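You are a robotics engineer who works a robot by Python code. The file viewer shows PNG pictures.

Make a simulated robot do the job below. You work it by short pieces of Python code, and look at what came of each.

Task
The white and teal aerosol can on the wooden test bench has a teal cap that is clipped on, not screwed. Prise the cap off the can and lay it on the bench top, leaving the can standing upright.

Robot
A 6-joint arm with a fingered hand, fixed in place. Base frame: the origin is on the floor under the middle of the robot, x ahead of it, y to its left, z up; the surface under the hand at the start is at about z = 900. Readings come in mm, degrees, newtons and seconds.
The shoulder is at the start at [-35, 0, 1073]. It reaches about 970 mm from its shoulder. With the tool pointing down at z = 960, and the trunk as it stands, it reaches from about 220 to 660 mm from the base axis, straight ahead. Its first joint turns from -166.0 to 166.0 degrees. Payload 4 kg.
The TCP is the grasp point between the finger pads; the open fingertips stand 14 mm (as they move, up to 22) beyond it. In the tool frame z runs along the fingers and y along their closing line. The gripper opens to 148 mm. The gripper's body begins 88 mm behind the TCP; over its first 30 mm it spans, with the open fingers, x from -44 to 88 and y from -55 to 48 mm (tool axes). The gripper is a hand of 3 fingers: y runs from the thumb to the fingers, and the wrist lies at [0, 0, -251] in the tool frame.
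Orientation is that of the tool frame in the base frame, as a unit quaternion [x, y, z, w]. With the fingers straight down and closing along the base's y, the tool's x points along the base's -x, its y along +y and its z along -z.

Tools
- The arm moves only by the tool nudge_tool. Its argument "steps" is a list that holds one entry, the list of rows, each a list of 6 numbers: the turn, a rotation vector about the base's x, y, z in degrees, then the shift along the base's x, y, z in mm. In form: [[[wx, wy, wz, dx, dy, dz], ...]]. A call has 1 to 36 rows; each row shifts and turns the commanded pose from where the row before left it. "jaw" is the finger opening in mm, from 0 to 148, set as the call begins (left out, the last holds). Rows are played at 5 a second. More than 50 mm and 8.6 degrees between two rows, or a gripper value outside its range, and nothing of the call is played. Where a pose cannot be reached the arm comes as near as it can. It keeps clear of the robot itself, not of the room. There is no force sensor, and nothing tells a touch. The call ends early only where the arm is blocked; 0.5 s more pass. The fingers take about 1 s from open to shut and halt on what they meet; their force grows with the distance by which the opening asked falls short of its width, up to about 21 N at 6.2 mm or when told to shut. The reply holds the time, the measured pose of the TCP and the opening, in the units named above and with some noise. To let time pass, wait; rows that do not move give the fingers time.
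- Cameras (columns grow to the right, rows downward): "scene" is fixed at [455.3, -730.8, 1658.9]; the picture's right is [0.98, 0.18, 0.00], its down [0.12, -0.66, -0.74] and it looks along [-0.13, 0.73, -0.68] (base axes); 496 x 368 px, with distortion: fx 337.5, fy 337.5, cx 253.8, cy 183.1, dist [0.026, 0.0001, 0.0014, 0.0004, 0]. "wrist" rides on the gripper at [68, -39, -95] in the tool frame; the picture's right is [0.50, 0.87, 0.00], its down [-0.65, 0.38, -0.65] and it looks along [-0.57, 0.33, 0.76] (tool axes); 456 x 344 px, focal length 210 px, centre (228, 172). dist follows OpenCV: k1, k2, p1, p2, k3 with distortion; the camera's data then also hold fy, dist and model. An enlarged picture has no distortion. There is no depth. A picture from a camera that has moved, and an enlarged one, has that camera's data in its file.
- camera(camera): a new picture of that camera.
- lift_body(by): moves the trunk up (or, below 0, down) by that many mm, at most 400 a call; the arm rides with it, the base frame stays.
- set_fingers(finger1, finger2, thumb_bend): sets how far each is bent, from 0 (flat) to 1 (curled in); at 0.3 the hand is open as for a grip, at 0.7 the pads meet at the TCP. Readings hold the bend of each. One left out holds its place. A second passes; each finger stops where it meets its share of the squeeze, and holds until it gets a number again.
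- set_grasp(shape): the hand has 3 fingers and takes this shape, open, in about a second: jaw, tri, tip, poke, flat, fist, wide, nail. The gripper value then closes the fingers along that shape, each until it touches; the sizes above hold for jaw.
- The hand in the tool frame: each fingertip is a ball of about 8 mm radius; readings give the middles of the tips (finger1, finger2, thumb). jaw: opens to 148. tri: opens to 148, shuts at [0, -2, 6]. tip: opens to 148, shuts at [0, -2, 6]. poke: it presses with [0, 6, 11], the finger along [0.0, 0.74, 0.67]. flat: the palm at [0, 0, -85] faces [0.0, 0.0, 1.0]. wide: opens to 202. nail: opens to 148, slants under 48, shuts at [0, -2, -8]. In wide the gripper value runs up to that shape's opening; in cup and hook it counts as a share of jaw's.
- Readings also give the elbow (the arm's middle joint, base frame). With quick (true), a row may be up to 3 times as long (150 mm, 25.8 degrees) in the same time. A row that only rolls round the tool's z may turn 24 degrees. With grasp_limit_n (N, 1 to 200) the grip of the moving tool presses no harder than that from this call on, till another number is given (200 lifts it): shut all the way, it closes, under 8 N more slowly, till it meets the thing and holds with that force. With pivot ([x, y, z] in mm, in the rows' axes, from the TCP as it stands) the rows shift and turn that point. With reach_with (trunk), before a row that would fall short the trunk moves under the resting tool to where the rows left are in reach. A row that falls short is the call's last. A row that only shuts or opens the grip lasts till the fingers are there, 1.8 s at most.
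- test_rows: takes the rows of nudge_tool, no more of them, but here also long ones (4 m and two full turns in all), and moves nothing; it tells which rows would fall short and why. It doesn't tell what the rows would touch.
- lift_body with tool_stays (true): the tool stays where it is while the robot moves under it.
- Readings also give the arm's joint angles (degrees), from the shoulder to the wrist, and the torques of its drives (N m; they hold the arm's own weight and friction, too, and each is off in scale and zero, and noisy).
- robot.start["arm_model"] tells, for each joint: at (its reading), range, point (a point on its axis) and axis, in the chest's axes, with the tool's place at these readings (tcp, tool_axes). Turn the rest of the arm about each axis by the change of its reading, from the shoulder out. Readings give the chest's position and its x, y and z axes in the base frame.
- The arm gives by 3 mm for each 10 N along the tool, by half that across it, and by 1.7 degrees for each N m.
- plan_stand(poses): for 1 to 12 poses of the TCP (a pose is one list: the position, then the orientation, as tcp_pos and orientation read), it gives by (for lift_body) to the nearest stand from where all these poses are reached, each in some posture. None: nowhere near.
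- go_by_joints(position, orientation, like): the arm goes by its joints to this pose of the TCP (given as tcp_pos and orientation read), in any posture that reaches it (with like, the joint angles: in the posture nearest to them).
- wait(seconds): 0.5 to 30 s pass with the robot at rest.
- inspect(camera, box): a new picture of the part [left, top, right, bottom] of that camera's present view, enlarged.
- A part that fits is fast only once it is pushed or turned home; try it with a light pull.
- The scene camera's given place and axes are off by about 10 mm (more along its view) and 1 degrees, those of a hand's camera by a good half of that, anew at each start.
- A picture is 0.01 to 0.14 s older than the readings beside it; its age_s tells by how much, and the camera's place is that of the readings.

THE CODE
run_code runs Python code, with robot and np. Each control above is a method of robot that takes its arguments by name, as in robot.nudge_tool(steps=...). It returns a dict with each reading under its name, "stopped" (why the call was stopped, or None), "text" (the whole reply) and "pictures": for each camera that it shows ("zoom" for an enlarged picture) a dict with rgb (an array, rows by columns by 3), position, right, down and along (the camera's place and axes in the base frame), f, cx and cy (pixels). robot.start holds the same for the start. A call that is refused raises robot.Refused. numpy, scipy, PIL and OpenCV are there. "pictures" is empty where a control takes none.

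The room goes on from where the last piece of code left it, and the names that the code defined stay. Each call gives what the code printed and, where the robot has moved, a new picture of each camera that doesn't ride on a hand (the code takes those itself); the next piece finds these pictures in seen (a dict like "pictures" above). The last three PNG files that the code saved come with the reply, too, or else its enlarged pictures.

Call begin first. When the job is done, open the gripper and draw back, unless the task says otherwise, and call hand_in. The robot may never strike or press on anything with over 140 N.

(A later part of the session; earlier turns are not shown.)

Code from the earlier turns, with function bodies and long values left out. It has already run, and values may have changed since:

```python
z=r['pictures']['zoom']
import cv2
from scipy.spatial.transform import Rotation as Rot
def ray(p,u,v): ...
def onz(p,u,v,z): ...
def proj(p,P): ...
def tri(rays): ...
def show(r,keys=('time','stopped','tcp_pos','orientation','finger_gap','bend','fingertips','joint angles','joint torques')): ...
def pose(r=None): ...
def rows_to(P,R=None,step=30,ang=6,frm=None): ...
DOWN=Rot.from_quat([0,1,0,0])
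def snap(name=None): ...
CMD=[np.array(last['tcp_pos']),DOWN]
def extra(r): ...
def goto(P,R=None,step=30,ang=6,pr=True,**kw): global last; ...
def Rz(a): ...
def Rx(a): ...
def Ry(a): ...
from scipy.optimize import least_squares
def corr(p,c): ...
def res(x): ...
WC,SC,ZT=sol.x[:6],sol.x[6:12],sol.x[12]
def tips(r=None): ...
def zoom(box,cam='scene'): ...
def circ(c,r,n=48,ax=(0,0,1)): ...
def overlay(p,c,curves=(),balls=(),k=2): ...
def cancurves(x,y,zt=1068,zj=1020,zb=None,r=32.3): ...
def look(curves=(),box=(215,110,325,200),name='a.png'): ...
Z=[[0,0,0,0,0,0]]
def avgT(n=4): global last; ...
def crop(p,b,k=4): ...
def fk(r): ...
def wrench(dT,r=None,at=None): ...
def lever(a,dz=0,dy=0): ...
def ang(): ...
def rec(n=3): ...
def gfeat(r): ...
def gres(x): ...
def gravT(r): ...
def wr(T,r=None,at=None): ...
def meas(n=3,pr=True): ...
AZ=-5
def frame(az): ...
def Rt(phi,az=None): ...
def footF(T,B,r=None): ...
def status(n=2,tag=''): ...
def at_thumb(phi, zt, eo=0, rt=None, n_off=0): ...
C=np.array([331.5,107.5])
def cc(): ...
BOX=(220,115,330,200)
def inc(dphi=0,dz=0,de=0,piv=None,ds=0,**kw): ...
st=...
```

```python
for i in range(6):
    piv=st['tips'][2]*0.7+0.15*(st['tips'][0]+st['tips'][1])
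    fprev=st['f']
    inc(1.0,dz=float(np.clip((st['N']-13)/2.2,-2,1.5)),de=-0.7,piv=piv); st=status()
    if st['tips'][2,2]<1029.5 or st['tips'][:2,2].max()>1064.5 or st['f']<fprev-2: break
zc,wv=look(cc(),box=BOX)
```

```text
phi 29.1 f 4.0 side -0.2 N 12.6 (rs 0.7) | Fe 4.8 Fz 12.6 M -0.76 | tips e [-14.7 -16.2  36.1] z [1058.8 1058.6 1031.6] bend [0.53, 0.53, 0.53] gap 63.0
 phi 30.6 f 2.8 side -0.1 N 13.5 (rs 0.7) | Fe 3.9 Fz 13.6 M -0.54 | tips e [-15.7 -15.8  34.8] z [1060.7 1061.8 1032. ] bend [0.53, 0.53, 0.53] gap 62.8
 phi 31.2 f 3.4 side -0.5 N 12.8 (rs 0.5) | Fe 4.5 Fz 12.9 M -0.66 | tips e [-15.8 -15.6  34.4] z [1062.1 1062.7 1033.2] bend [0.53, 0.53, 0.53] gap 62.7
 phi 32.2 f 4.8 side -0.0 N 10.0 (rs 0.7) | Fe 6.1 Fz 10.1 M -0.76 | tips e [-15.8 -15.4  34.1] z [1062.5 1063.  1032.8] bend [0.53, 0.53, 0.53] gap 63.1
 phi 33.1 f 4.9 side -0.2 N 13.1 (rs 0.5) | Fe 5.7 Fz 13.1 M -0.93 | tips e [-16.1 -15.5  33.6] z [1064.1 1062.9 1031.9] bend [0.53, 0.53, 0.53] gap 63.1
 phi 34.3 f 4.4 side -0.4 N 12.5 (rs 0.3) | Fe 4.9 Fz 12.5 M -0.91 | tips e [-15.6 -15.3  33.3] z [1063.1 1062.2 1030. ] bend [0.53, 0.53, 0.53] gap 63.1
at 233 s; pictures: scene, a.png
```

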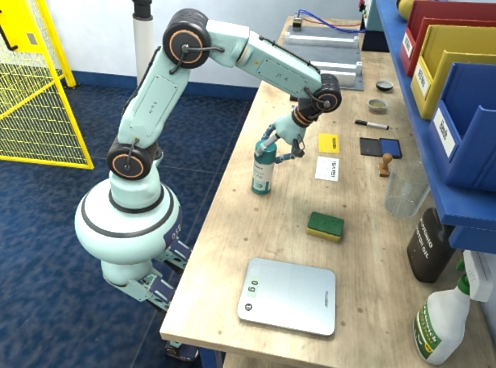

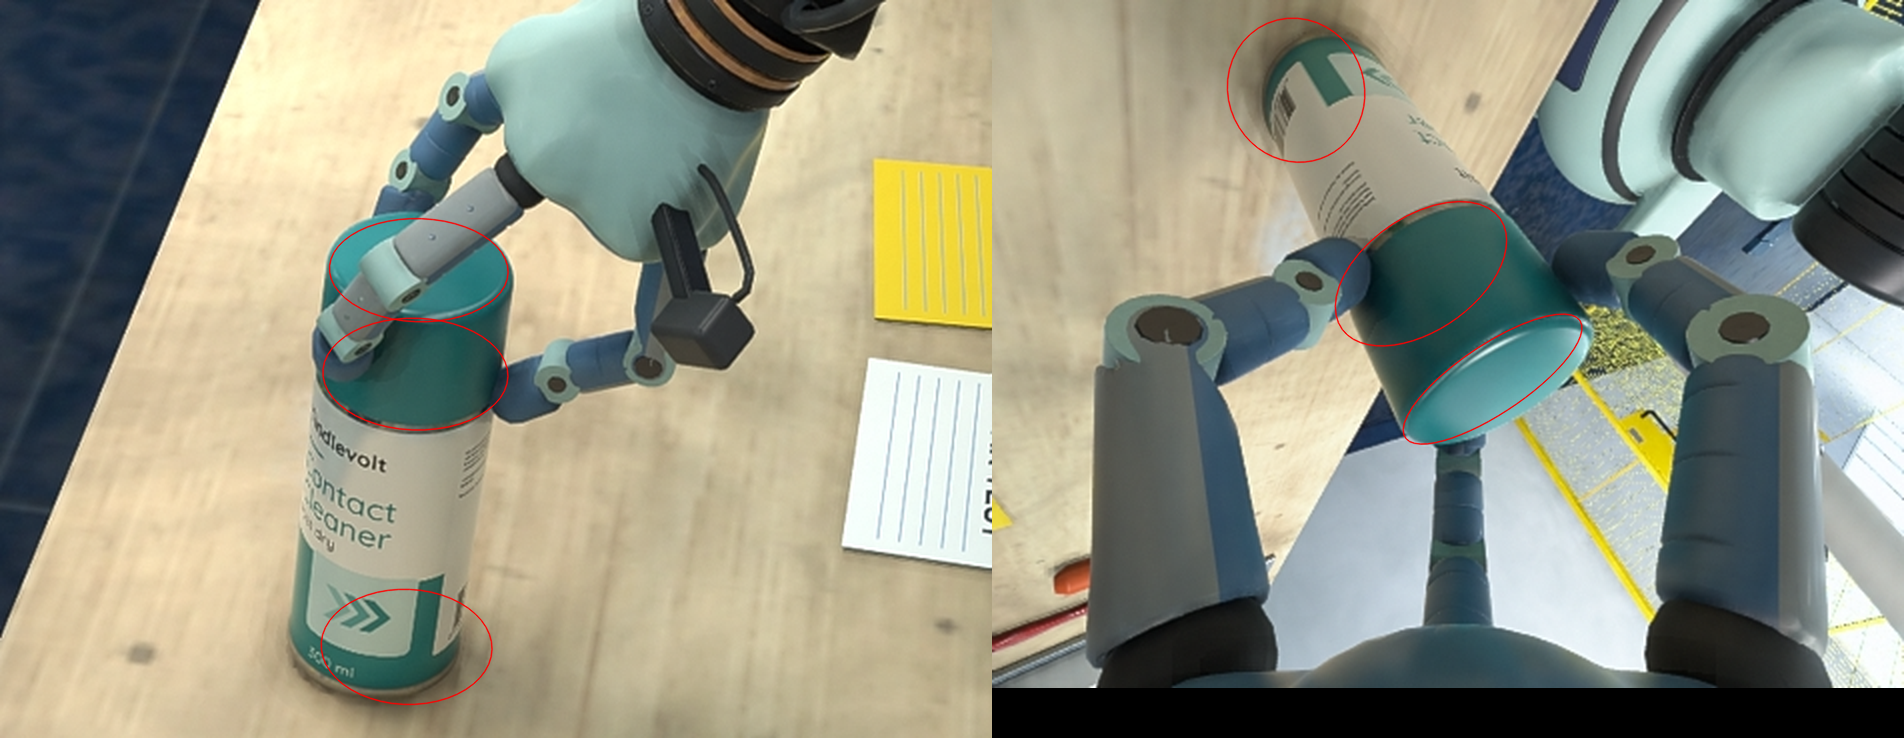

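```python
C=np.array([320.,109.])
for i in range(5):
    fprev=st['f']
    inc(0,dz=float(np.clip((st['N']-20)/2.2,-2,1.5)),de=-1.2); st=status()
    if st['tips'][2,2]<1027.5 or st['f']<fprev-2.5: break
zc,wv=look(cc(),box=BOX)
```

```text
phi 34.8 f 2.3 side -0.5 N 13.6 (rs 0.3) | Fe 2.1 Fz 13.6 M -0.65 | tips e [-7.8 -7.  41.5] z [1062.2 1062.5 1028. ] bend [0.52, 0.53, 0.54] gap 63.3
 phi 34.8 f 2.1 side -0.5 N 15.9 (rs 0.7) | Fe 3.2 Fz 15.9 M -0.39 | tips e [-8.2 -8.  40.5] z [1060.8 1061.3 1026.8] bend [0.52, 0.53, 0.54] gap 63.2
at 236 s; pictures: scene, a.png
```

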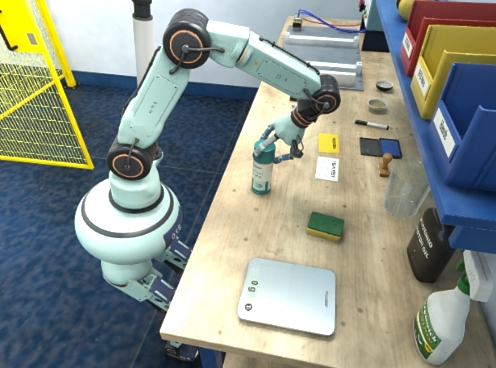

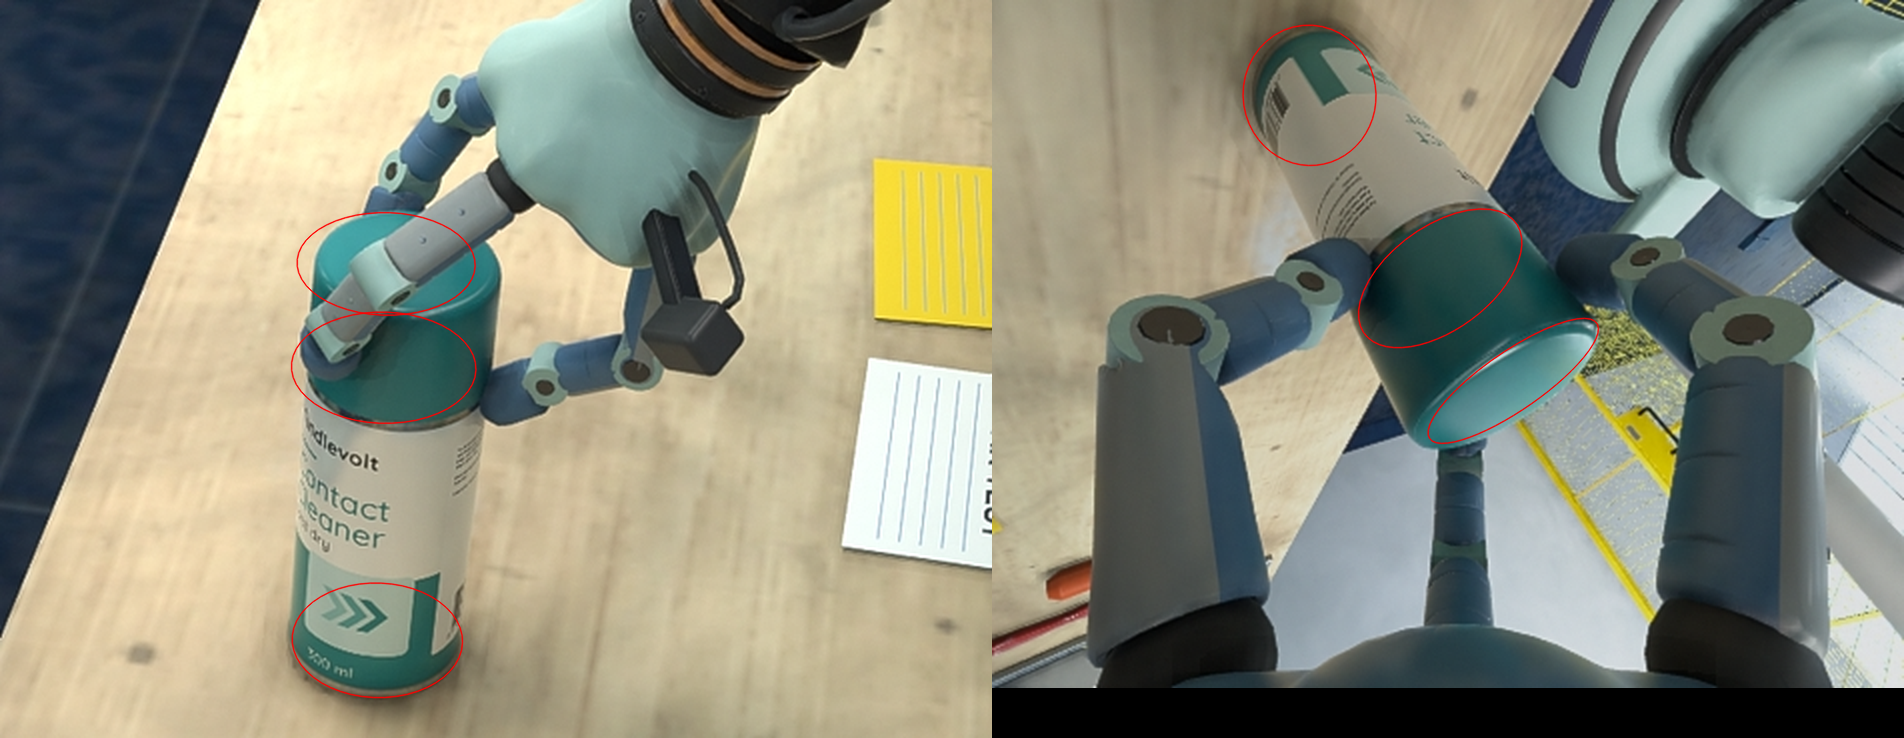

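```python
inc(-2,dz=3,de=-2); st=status()
inc(-1.5,dz=2.5,de=-1.5); st=status()
inc(0,dz=1.5,de=-0.5); st=status()
last=robot.nudge_tool(steps=[Z*4],jaw=74)
last=robot.nudge_tool(steps=[Z*4],jaw=110); status()
goto(CMD[0]+[20,0,70],step=15)
goto([345,107,1150],DOWN*Rz(0),ang=8,pr=True)
zc,wv=look(cc(),box=BOX)
```

```text
phi 33.1 f 1.8 side 0.3 N 10.5 (rs 1.0) | Fe 3.5 Fz 10.6 M -0.15 | tips e [-11.4 -10.8  38.5] z [1060.2 1060.7 1027.7] bend [0.53, 0.53, 0.54] gap 63.1
 phi 32.0 f 1.8 side -0.1 N 4.0 (rs 0.4) | Fe 1.4 Fz 3.9 M -0.47 | tips e [-8.8 -9.1 38.4] z [1060.  1059.9 1029.2] bend [0.53, 0.53, 0.54] gap 62.7
 phi 32.3 f 1.8 side 0.1 N 1.5 (rs 0.8) | Fe 0.6 Fz 1.5 M -0.57 | tips e [-10.2 -10.6  37.7] z [1060.6 1060.5 1028.5] bend [0.53, 0.53, 0.54] gap 63.5
 phi 32.8 f 0.2 side -0.0 N 0.2 (rs 0.3) | Fe -0.1 Fz 0.2 M -0.08 | tips e [-22.  -22.4  56.7] z [1065.1 1064.8 1013.6] bend [0.4, 0.41, 0.42] gap 107.8
tcp [ 348.3  107.1 1124.1] err [ 0.6 -0.7  1.1] [-0.2  0.2  0.1] gap 107.8 J [-11.8, 14.1, 0.0, 83.6, 7.3, 104.1, -163.1] T [0.73, -14.87, -0.49, -7.02, 0.42, 0.71, -0.04] []
tcp [ 345.8  107.2 1149.6] err [ 0.8  0.2 -0.4] [0.3 0.1 0.1] gap 107.8 J [-18.4, -7.6, 0.0, 102.2, -2.8, 76.0, -71.3] T [0.72, -9.74, -0.55, -7.37, 0.3, 0.04, -0.06] []
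at 251 s; pictures: scene, a.png
```

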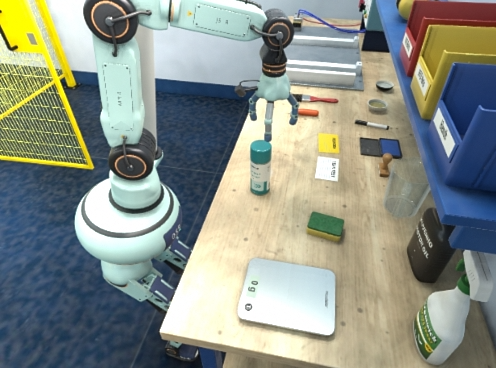

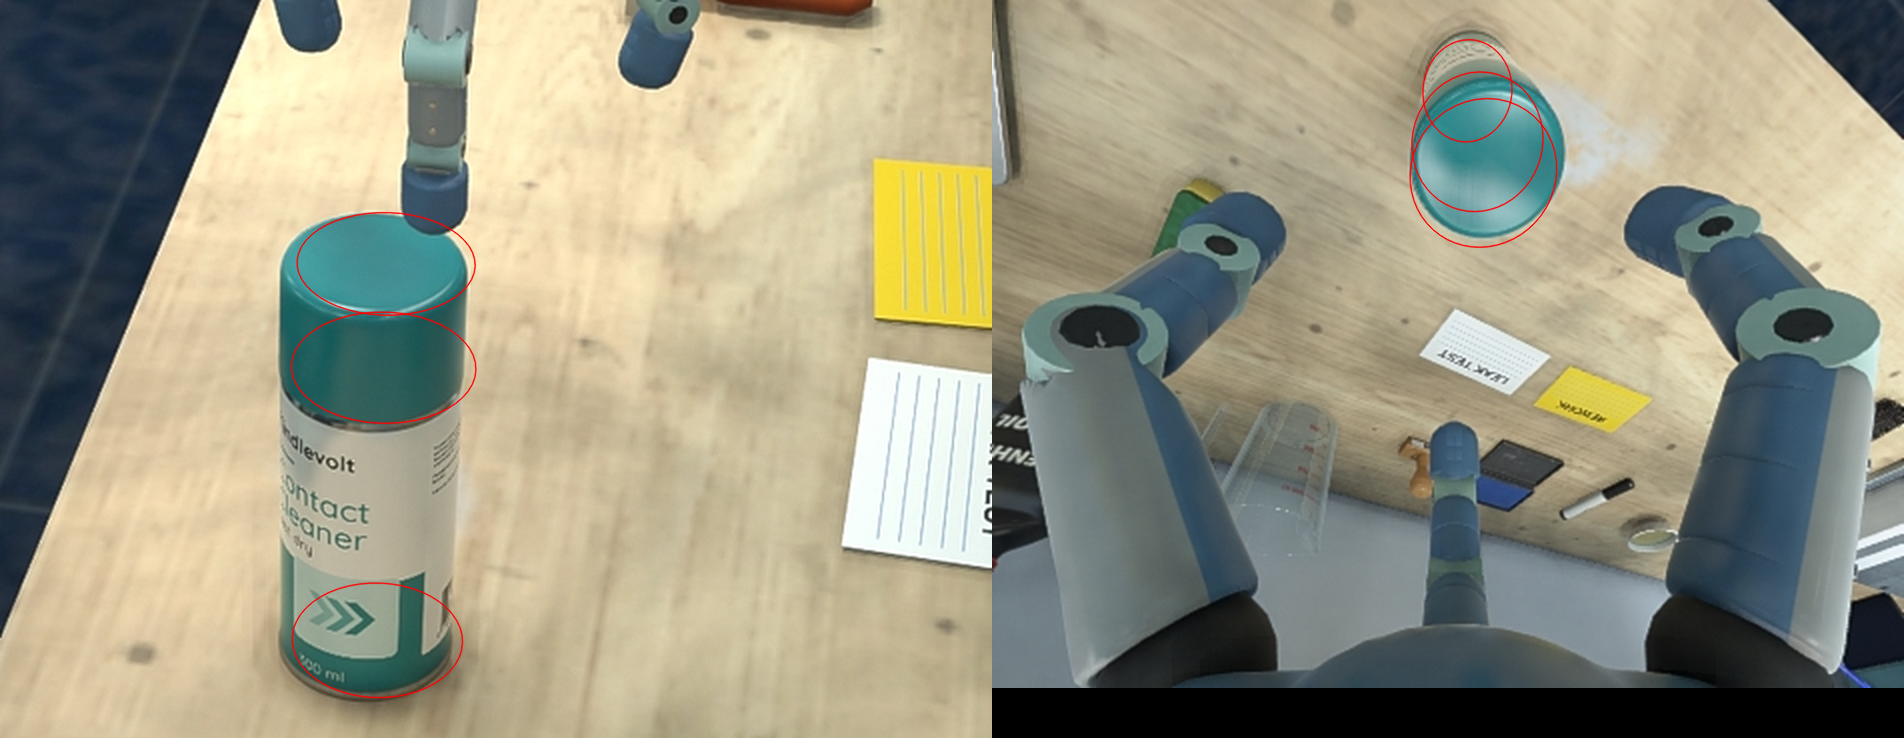

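```python
def locate(z=None,c0=None,zt=1069,zj=1025):
    z=z or zoom(BOX); q=corr(z,SC); c0=C if c0 is None else c0
    hsv=cv2.cvtColor(z['rgb'],cv2.COLOR_RGB2HSV)
    m=((hsv[...,0]>80)&(hsv[...,0]<97)&(hsv[...,1]>110)).astype(np.uint8)
    m=cv2.morphologyEx(m,cv2.MORPH_OPEN,np.ones((3,3),np.uint8))
    n,lab,stt,cen=cv2.connectedComponentsWithStats(m)
    u,v=proj(q,[*c0,zt-15])[0]; k=lab[int(v),int(u)]
    if k==0: k=1+np.argmax(stt[1:,4])
    mm=(lab==k)
    ys,xs=np.nonzero(mm); pts=np.c_[xs,ys]+0.5
    dirs=np.array([[np.cos(a),np.sin(a)] for a in np.radians([0,180,200,340,90,60,120])])
    sup=(pts@dirs.T).max(0)+0.5
    def f(x):
        uv=np.vstack([proj(q,circ([x[0],x[1],zt-3],x[2])),proj(q,circ([x[0],x[1],zt],x[2]-3)),proj(q,circ([x[0],x[1],zj],x[2]))])
        return (uv@dirs.T).max(0)-sup
    so=least_squares(f,[*c0,32.3],loss='soft_l1')
    return so.x,so.fun
print(locate(zc), locate(z,[339,106]))
AZ=175-360
C=np.array([316.,109.])
goto([345,107,1150],Rt(0),ang=8)
goto([*C,1110],Rt(0),jaw=100)
goto([*C,1051],Rt(0),step=12)
last=robot.nudge_tool(steps=[Z*3],jaw=78)
last=robot.nudge_tool(steps=[Z*8],jaw=0); st=status()
goto([*C,1060],step=2); status()
zc,wv=look(cc(),box=BOX)
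```

```text
(array([316.31, 107.18,  31.43]), array([ 0.06,  0.13,  0.18, -0.25,  0.54,  0.19, -1.16])) (array([339.72, 106.63,  31.35]), array([ 0.22,  0.72, -0.28, -0.31,  0.44,  0.04, -1.06]))
tcp [ 344.7  106.8 1151.9] err [-0.3 -0.2  1.9] [ 0.2 -0.1 -0. ] gap 107.8 J [-18.4, -7.7, 0.0, 102.2, -3.1, 76.1, 24.0] T [0.39, -9.15, -0.54, -7.77, 0.27, 0.08, -0.02] []
tcp [ 316.   110.5 1109.8] err [ 0.   1.5 -0.2] [ 0.2 -0.2  0.1] gap 96.0 J [-20.3, -10.3, 0.0, 111.9, -3.6, 69.0, 26.3] T [1.01, -8.01, -0.58, -7.81, 0.37, 0.14, -0.07] []
tcp [ 315.6  109.3 1052.7] err [-0.4  0.3  1.7] [ 0.2 -0.1  0.1] gap 98.5 J [-19.6, -7.4, 0.0, 118.8, -3.7, 59.3, 26.3] T [0.82, -9.27, -0.6, -6.93, 0.32, 0.04, -0.04] []
 phi 0.1 f 0.2 side 0.0 N -2.7 (rs 0.7) | Fe 0.6 Fz -2.7 M 0.18 | tips e [-17.6 -20.   37.7] z [1048.1 1046.7 1047. ] bend [0.55, 0.53, 0.54] gap 59.6
tcp [ 315.5  110.5 1061.7] err [-0.5  1.5  1.7] [ 0.3 -0.2  0.1] gap 59.6 J [-19.7, -8.0, 0.0, 117.9, -3.6, 60.7, 26.2] T [0.25, -9.37, -0.62, -8.17, 0.31, 0.1, -0.03] []
 phi 0.1 f 0.2 side -0.1 N -2.8 (rs 0.2) | Fe 0.2 Fz -2.8 M 0.06 | tips e [-17.2 -17.6  38. ] z [1057.  1055.1 1055.9] bend [0.55, 0.53, 0.54] gap 59.6
at 263 s; pictures: scene, a.png
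```

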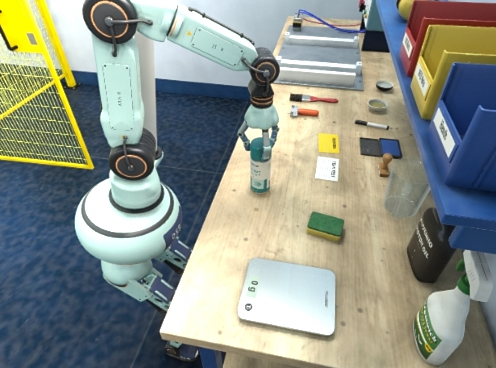

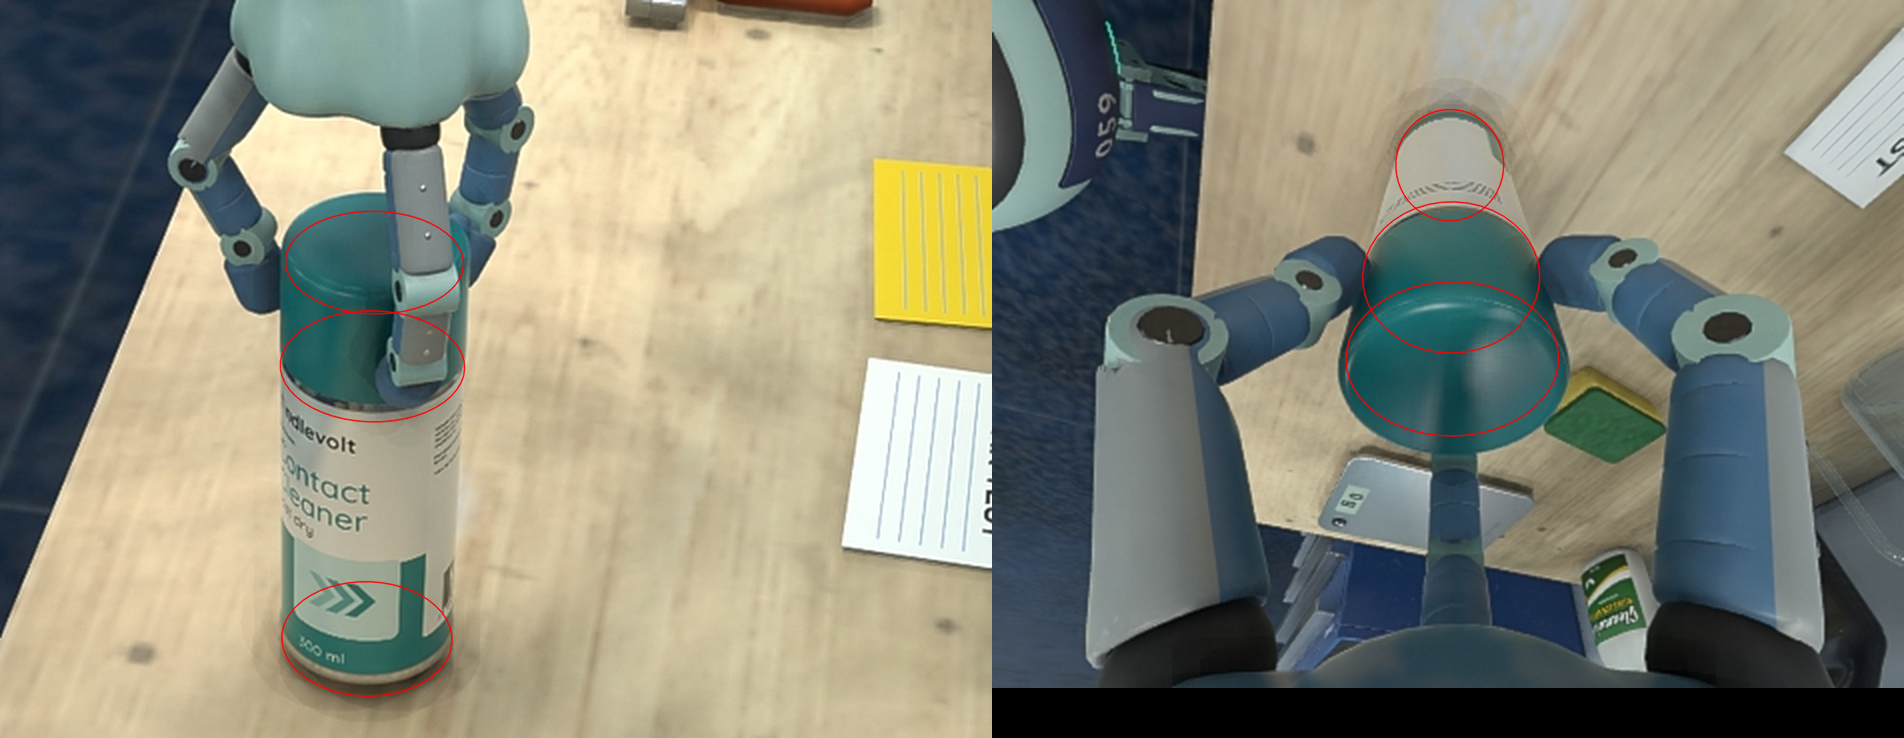

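```python
C=np.array([350.,107.])
goto([*C,1060],step=6); goto([*C,1051],step=2); st=status()
for i in range(9):
    inc(dz=-3 if i<5 else -2); st=status()
    if st['tips'][:,2].mean()<1041.5 or st['N']>48: break
```

```text
tcp [ 350.7  107.4 1059.9] err [ 0.7  0.4 -0.1] [ 0.2 -0.1  0.1] gap 59.6 J [-17.4, -3.2, 0.0, 112.5, -3.2, 61.4, 23.7] T [0.69, -11.15, -0.73, -8.38, 0.29, -0.01, -0.06] []
tcp [ 351.4  107.8 1052.4] err [1.4 0.8 1.4] [ 0.2 -0.1  0.1] gap 59.6 J [-17.5, -2.8, 0.0, 113.1, -3.2, 60.3, 23.9] T [0.93, -10.88, -0.45, -7.77, 0.24, -0.09, -0.05] []
 phi 0.1 f 0.3 side -0.2 N -2.1 (rs 0.3) | Fe 0.5 Fz -2.1 M 0.06 | tips e [-20.  -19.7  36. ] z [1047.8 1046.1 1046.9] bend [0.55, 0.53, 0.54] gap 59.6
 phi 0.2 f -0.7 side -1.0 N 4.2 (rs 0.4) | Fe -0.5 Fz 4.3 M 0.03 | tips e [-17.8 -19.3  37.8] z [1046.5 1046.9 1046.1] bend [0.55, 0.54, 0.54] gap 59.8
 phi 0.1 f -0.3 side -1.5 N 11.9 (rs 1.2) | Fe -0.2 Fz 11.9 M -0.29 | tips e [-19.2 -20.9  36.4] z [1045.6 1045.8 1045.1] bend [0.55, 0.54, 0.54] gap 59.8
 phi 0.2 f -0.5 side -1.5 N 16.4 (rs 1.8) | Fe -0.5 Fz 16.5 M -0.42 | tips e [-19.5 -20.2  36.2] z [1045.9 1045.3 1044.6] bend [0.55, 0.54, 0.53] gap 60.2
 phi 0.4 f -1.7 side -0.7 N 20.8 (rs 0.9) | Fe -2.4 Fz 20.9 M -0.54 | tips e [-18.7 -20.7  37.1] z [1046.1 1045.1 1044.7] bend [0.55, 0.54, 0.53] gap 60.7
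 phi 0.6 f -1.9 side -1.5 N 27.9 (rs 1.5) | Fe -2.2 Fz 28.1 M -0.66 | tips e [-18.6 -20.6  37.1] z [1045.7 1044.5 1044.1] bend [0.55, 0.54, 0.53] gap 60.6
 phi 0.5 f -1.6 side -1.5 N 32.9 (rs 1.3) | Fe -1.5 Fz 33.0 M -0.77 | tips e [-18.8 -21.1  36.6] z [1045.  1043.6 1043.3] bend [0.55, 0.54, 0.53] gap 61.4
 phi 0.7 f -1.6 side -1.5 N 35.4 (rs 1.6) | Fe -1.6 Fz 35.5 M -0.87 | tips e [-19.1 -21.4  36.4] z [1044.6 1043.2 1042.7] bend [0.55, 0.54, 0.53] gap 61.8
 phi 0.7 f -2.9 side -0.8 N 37.7 (rs 1.2) | Fe -3.5 Fz 37.8 M -0.88 | tips e [-18.2 -20.9  36.7] z [1044.5 1043.8 1041.7] bend [0.55, 0.54, 0.53] gap 62.1
 phi 0.7 f -3.6 side -0.6 N 39.1 (rs 1.3) | Fe -4.0 Fz 39.3 M -0.80 | tips e [-18.1 -20.8  36.7] z [1043.1 1042.4 1040.3] bend [0.56, 0.54, 0.53] gap 62.3
at 282 s; pictures: scene
```

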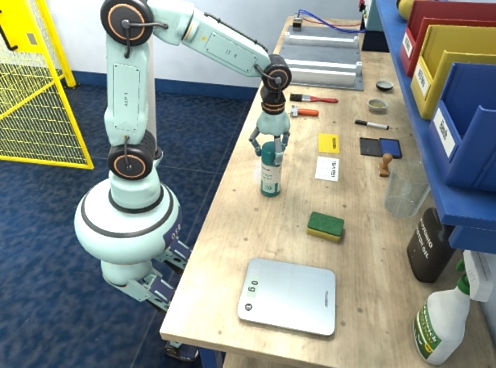

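```python
goto([*C,1046],step=3,pr=False); st=status()
last=robot.nudge_tool(steps=[Z*4],jaw=74)
last=robot.nudge_tool(steps=[Z*4],jaw=100); status()
goto(*at_thumb(-18,1056,0,rt=38.2),step=4,ang=2)
last=robot.nudge_tool(steps=[Z*3],jaw=76); st=status(1)
last=robot.set_fingers(finger1=0.58,finger2=0.58,thumb_bend=0.58); show(last); print(extra(last))
def status(n=2,tag=''):
    T,P=avgT(n); w=wr(T); e,ax=frame(AZ); e=e*SG; ax=ax*SG
    F,rs=footF(T,np.r_[C,897]+31*e)
    phi=(pose()[1]*Rt(0).inv()).as_rotvec(degrees=True)@ax
    tp=tips(); rel=tp-np.r_[C,0]
    print(f"{tag} phi {phi:.1f} f {F@e:.1f} side {F@ax:.1f} N {F[2]:.1f} (rs {rs:.1f}) | Fe {w[:3]@e:.1f} M {w[3:]@ax:.2f} | tips e {np.round(rel@e,1)} z {np.round(tp[:,2],1)} bend {last['bend']} gap {last['finger_gap']}")
    return dict(f=F@e,N=F[2],phi=phi,tips=tp,w=w)
def inc(dphi=0,dz=0,de=0,piv=None,ds=0,**kw):
    e,ax=frame(AZ); e=e*SG; ax=ax*SG; R=Rot.from_rotvec(ax*dphi,degrees=True)
    p,q=pose(); piv=p if piv is None else piv
    d=R.apply(p-piv)-(p-piv)+dz*np.array([0,0,1])+de*e+ds*ax
    return goto(CMD[0]+d,R*CMD[1],step=1.5,ang=0.6,pr=False,**kw)
SG=-1
st=status()
zc,wv=look(cc(),box=BOX)
```

```text
phi 0.3 f -1.5 side -0.6 N 2.8 (rs 0.6) | Fe -1.9 Fz 2.9 M 0.02 | tips e [-18.1 -19.4  37.2] z [1044.7 1044.8 1043.8] bend [0.55, 0.54, 0.53] gap 61.3
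 phi 0.2 f -0.0 side 0.0 N 0.2 (rs 0.1) | Fe 0.0 Fz 0.2 M 0.01 | tips e [-29.5 -29.3  58.2] z [1040.6 1040.8 1040.1] bend [0.43, 0.43, 0.44] gap 98.6
tcp [ 350.5  108.4 1050.8] err [-0.4  1.5  1.2] [-0.1 -0.4  0.1] gap 98.6 J [-13.6, 8.1, 0.0, 100.6, 3.4, 78.5, 17.5] T [0.14, -13.08, -0.62, -7.04, 0.32, 0.42, 0.02] []
 phi -17.6 f -0.1 side 0.0 N 0.4 (rs 0.1) | Fe -0.1 Fz 0.4 M -0.00 | tips e [-20.2 -21.2  45.3] z [1037.8 1037.4 1059. ] bend [0.49, 0.49, 0.49] gap 77.5
time: 293.9 | stopped: None | tcp_pos: [350.7, 108.2, 1052.1] | orientation: [0.729, 0.668, -0.102, -0.112] | finger_gap: 49.6 | bend: [0.52, 0.51, 0.57] | fingertips: [[33.6, 22.7, 7.0], [-34.9, 24.6, 7.1], [0.1, -31.8, 5.9]] | joint angles: [-13.6, 7.9, 0.0, 100.5, 3.3, 78.6, 17.6] | joint torques: [0.25, -11.54, -0.57, -5.46, 0.18, -0.16, -0.02]
[]
 phi 17.2 f -0.5 side -0.1 N 5.6 (rs 0.6) | Fe 0.0 M 0.01 | tips e [ 20.2  22.  -30.3] z [1038.9 1038.1 1056.6] bend [0.52, 0.51, 0.57] gap 49.4
at 295 s; pictures: scene, a.png
```

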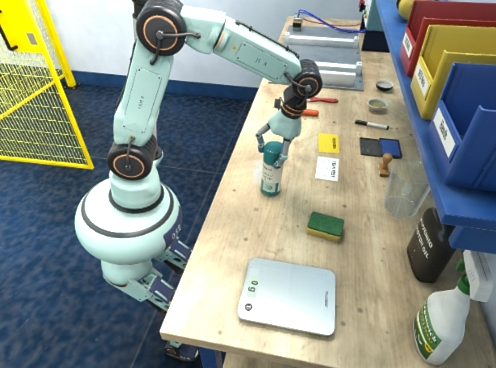

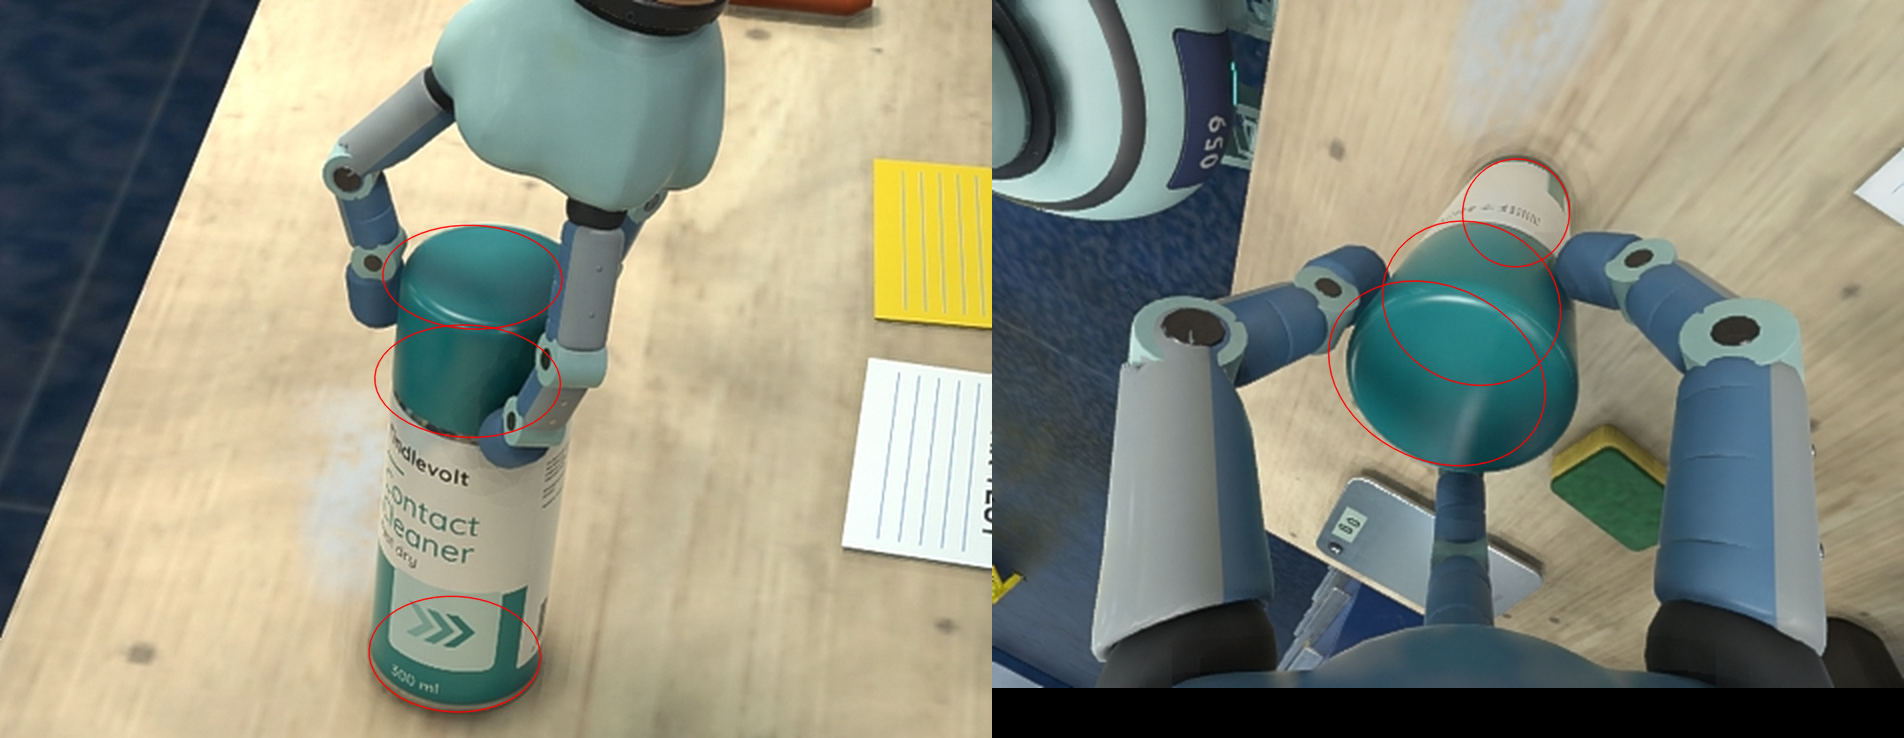

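```python
inc(de=-4,dz=-3); st=status(); inc(de=-1.5,dz=-3); st=status()
for i in range(7):
    piv=st['tips'][2]*0.2+0.4*(st['tips'][0]+st['tips'][1])
    fprev=st['f']
    inc(1.5,dz=float(np.clip((st['N']-21)/2.2,-2.5,1.5)),de=-0.3,piv=piv); st=status()
    if st['tips'][:2,2].min()<1030 or st['tips'][2,2]>1065 or st['f']<fprev-2.5: break
show(last,('fingertips',))
zc,wv=look(cc(),box=BOX)
```

```text
phi 17.1 f -0.7 side -0.2 N 9.0 (rs 0.4) | Fe -0.1 M -0.03 | tips e [ 18.   19.5 -32.8] z [1036.6 1036.1 1054.6] bend [0.52, 0.51, 0.57] gap 49.7
 phi 17.0 f -1.3 side -0.6 N 11.9 (rs 0.8) | Fe -0.4 M -0.02 | tips e [ 15.2  14.9 -35.7] z [1035.2 1035.1 1053.1] bend [0.52, 0.51, 0.57] gap 49.5
 phi 18.5 f -2.0 side -0.3 N 14.5 (rs 0.8) | Fe -0.9 M 0.02 | tips e [ 14.4  13.3 -36. ] z [1033.9 1033.9 1053.1] bend [0.52, 0.51, 0.57] gap 49.2
 phi 20.1 f -2.2 side -0.3 N 16.3 (rs 0.7) | Fe -1.0 M 0.00 | tips e [ 13.1  11.8 -36. ] z [1031.1 1031.7 1051.2] bend [0.51, 0.51, 0.57] gap 48.2
 phi 22.2 f -2.4 side 0.2 N 11.5 (rs 0.2) | Fe -2.7 M -0.12 | tips e [ 10.3  10.9 -29.1] z [1029.6 1028.  1048.8] bend [0.52, 0.51, 0.58] gap 42.7
fingertips: [[36.9, 19.1, 6.4], [-36.8, 20.6, 7.4], [-0.4, -24.5, 3.4]]
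at 305 s; pictures: scene, a.png
```

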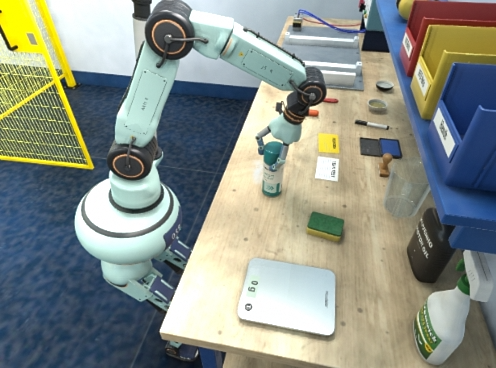

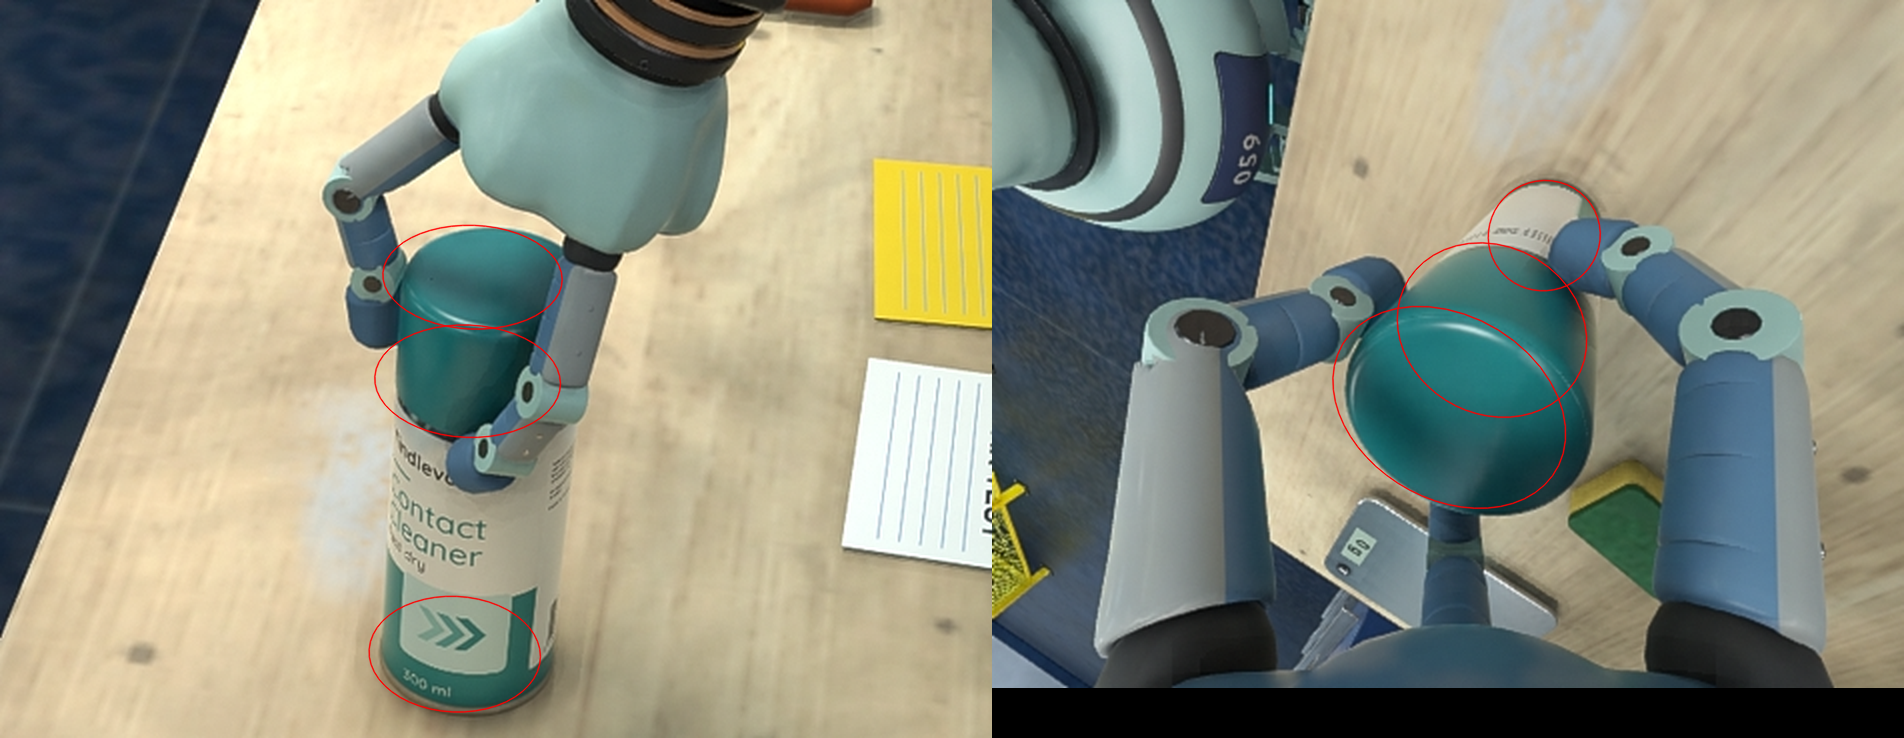

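```python
inc(dz=4,de=1); st=status()
last=robot.set_fingers(thumb_bend=0.5); st=status(1)
last=robot.set_fingers(finger1=0.42,finger2=0.42,thumb_bend=0.42); st=status(1)
last=robot.set_grasp(shape='tri'); status(1)
goto(CMD[0]+[25,0,80],step=15)
zc,wv=look(cc(),box=BOX); print(locate(zc))
```

```text
phi 22.0 f -0.1 side -0.1 N 0.1 (rs 0.2) | Fe -0.5 M -0.08 | tips e [ 13.4  15.6 -26. ] z [1028.  1027.3 1049.3] bend [0.51, 0.51, 0.59] gap 42.1
 phi 22.3 f 0.3 side 0.0 N -3.0 (rs 0.2) | Fe 0.2 M 0.04 | tips e [  8.6  11.1 -41.5] z [1030.4 1028.6 1055. ] bend [0.52, 0.51, 0.51] gap 52.7
 phi 22.1 f 0.1 side 0.0 N 0.2 (rs 0.1) | Fe -0.0 M -0.05 | tips e [ 21.8  21.6 -62.3] z [1027.3 1026.  1059.6] bend [0.42, 0.42, 0.42] gap 88.8
 phi 22.1 f 0.1 side 0.0 N 0.2 (rs 0.5) | Fe -0.7 M -0.21 | tips e [ 31.9  30.8 -82.2] z [1023.4 1022.2 1068.6] bend [0.3, 0.3, 0.3] gap 147.9
tcp [ 374.7  109.1 1123.2] err [3.4 1.8 2. ] [-0.  -0.2 -0.5] gap 147.9 J [-12.6, 11.5, 0.0, 84.2, 4.7, 96.0, 17.7] T [0.82, -14.25, -0.53, -7.15, 0.4, 0.52, -0.07] []
(array([358.6 , 105.62,  31.2 ]), array([ 0.29,  0.41, -0.08, -0.49,  0.17,  0.24, -0.81]))
at 312 s; pictures: scene, a.png
```

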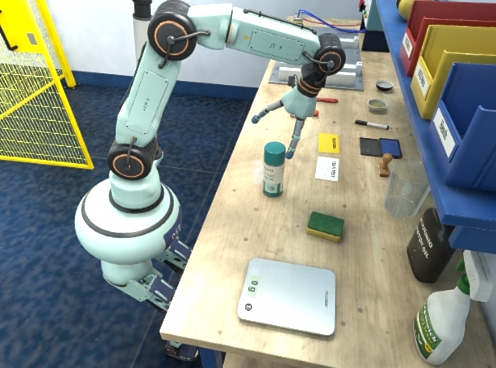

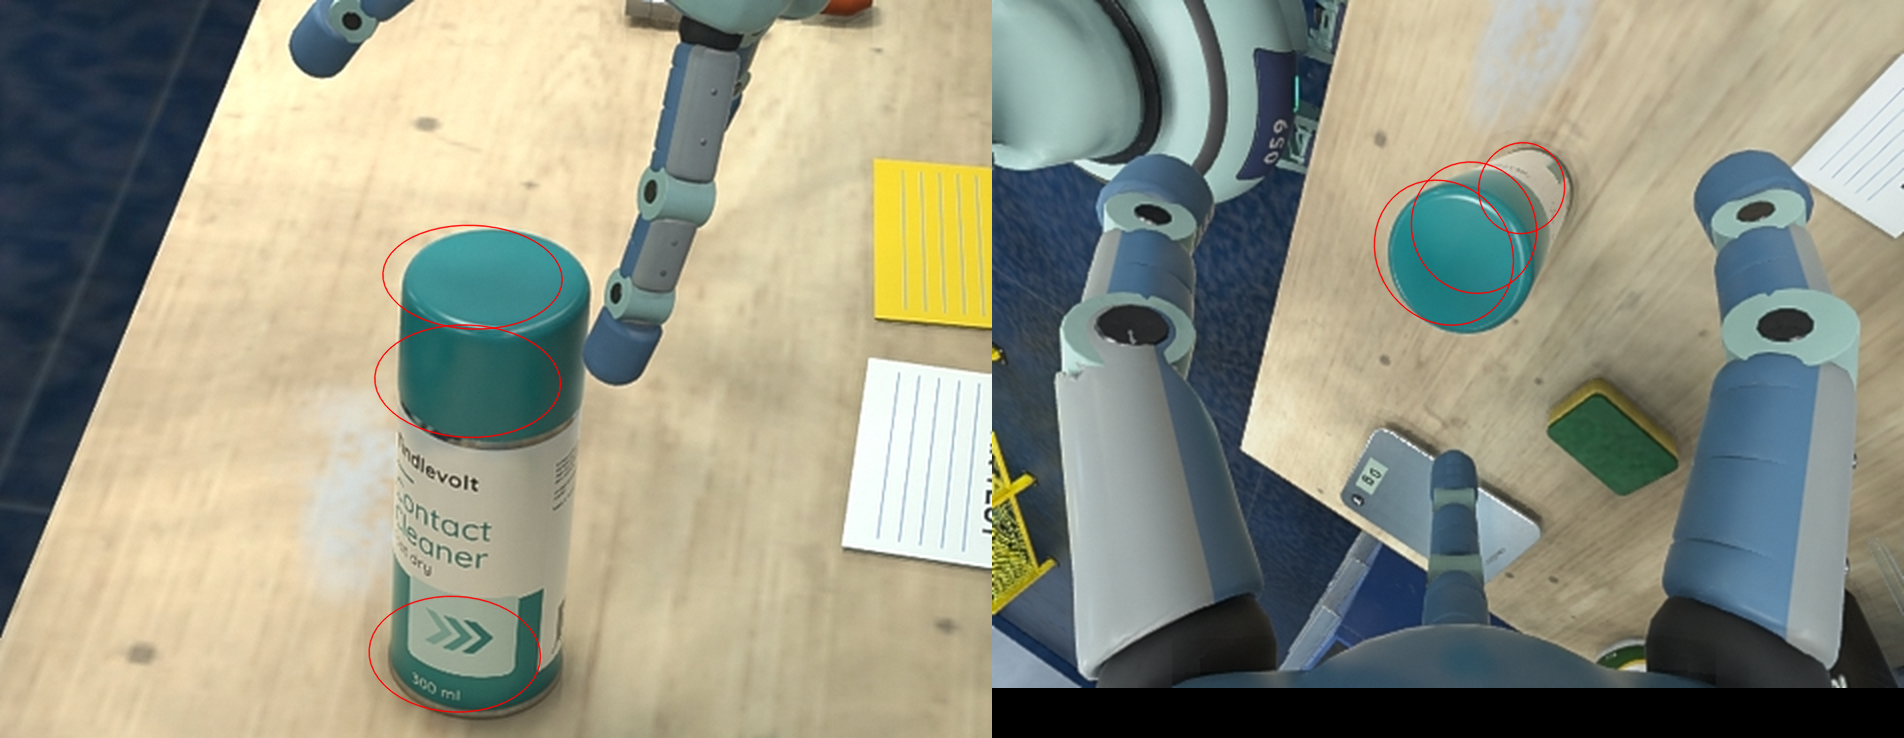

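```python
def sync():
    T,P=avgT(2); CMD[0]=P.astype(float); CMD[1]=pose()[1]
sync()
C=np.array([357.8,105.5])
P,R=at_thumb(-18,1034.5,0,rt=38.5)
goto(P+[8,0,60],R,jaw=110,step=15); goto(P,R,step=10); sync(); goto(P,R)
last=robot.nudge_tool(steps=[Z*4],jaw=80); st=status(1)
zc,wv=look(cc(),box=BOX,name='a0.png')
last=robot.nudge_tool(steps=[Z*6],jaw=53); st=status(); show(last,('fingertips',))
zc,wv=look(cc(),box=BOX)
```

```text
tcp [ 364.2  104.3 1088.7] err [-2.8 -1.1  0.7] [-0.1  0.2  0. ] gap 116.2 J [-12.9, 8.5, 0.0, 93.5, 3.2, 85.9, 17.2] T [0.1, -13.93, -0.67, -7.32, 0.39, 0.38, 0.02] []
tcp [ 356.4  102.6 1026.9] err [-2.6 -2.8 -1.1] [-0.2  0.3  0. ] gap 108.9 J [-12.7, 10.7, 0.0, 101.1, 3.3, 76.3, 16.4] T [0.21, -14.53, -0.64, -6.5, 0.36, 0.33, -0.05] []
tcp [ 359.6  106.3 1027.6] err [ 0.6  0.9 -0.4] [-0.  -0.2  0.1] gap 108.9 J [-13.0, 10.7, 0.0, 100.7, 3.3, 76.1, 16.8] T [0.79, -14.3, -0.53, -6.54, 0.43, 0.3, -0.06] []
 phi 17.8 f 0.1 side 0.0 N 0.3 (rs 0.1) | Fe 0.1 M -0.01 | tips e [ 23.1  22.3 -45.3] z [1014.9 1014.3 1036.9] bend [0.48, 0.49, 0.48] gap 79.9
 phi 17.3 f 0.9 side 0.0 N -0.3 (rs 0.6) | Fe 0.0 M -0.35 | tips e [ 17.7  18.1 -36.7] z [1016.5 1016.7 1033. ] bend [0.54, 0.54, 0.53] gap 63.4
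fingertips: [[33.2, 18.7, 4.8], [-32.9, 18.9, 4.6], [-0.1, -38.2, 5.3]]
at 323 s; pictures: scene, a0.png, a.png
```

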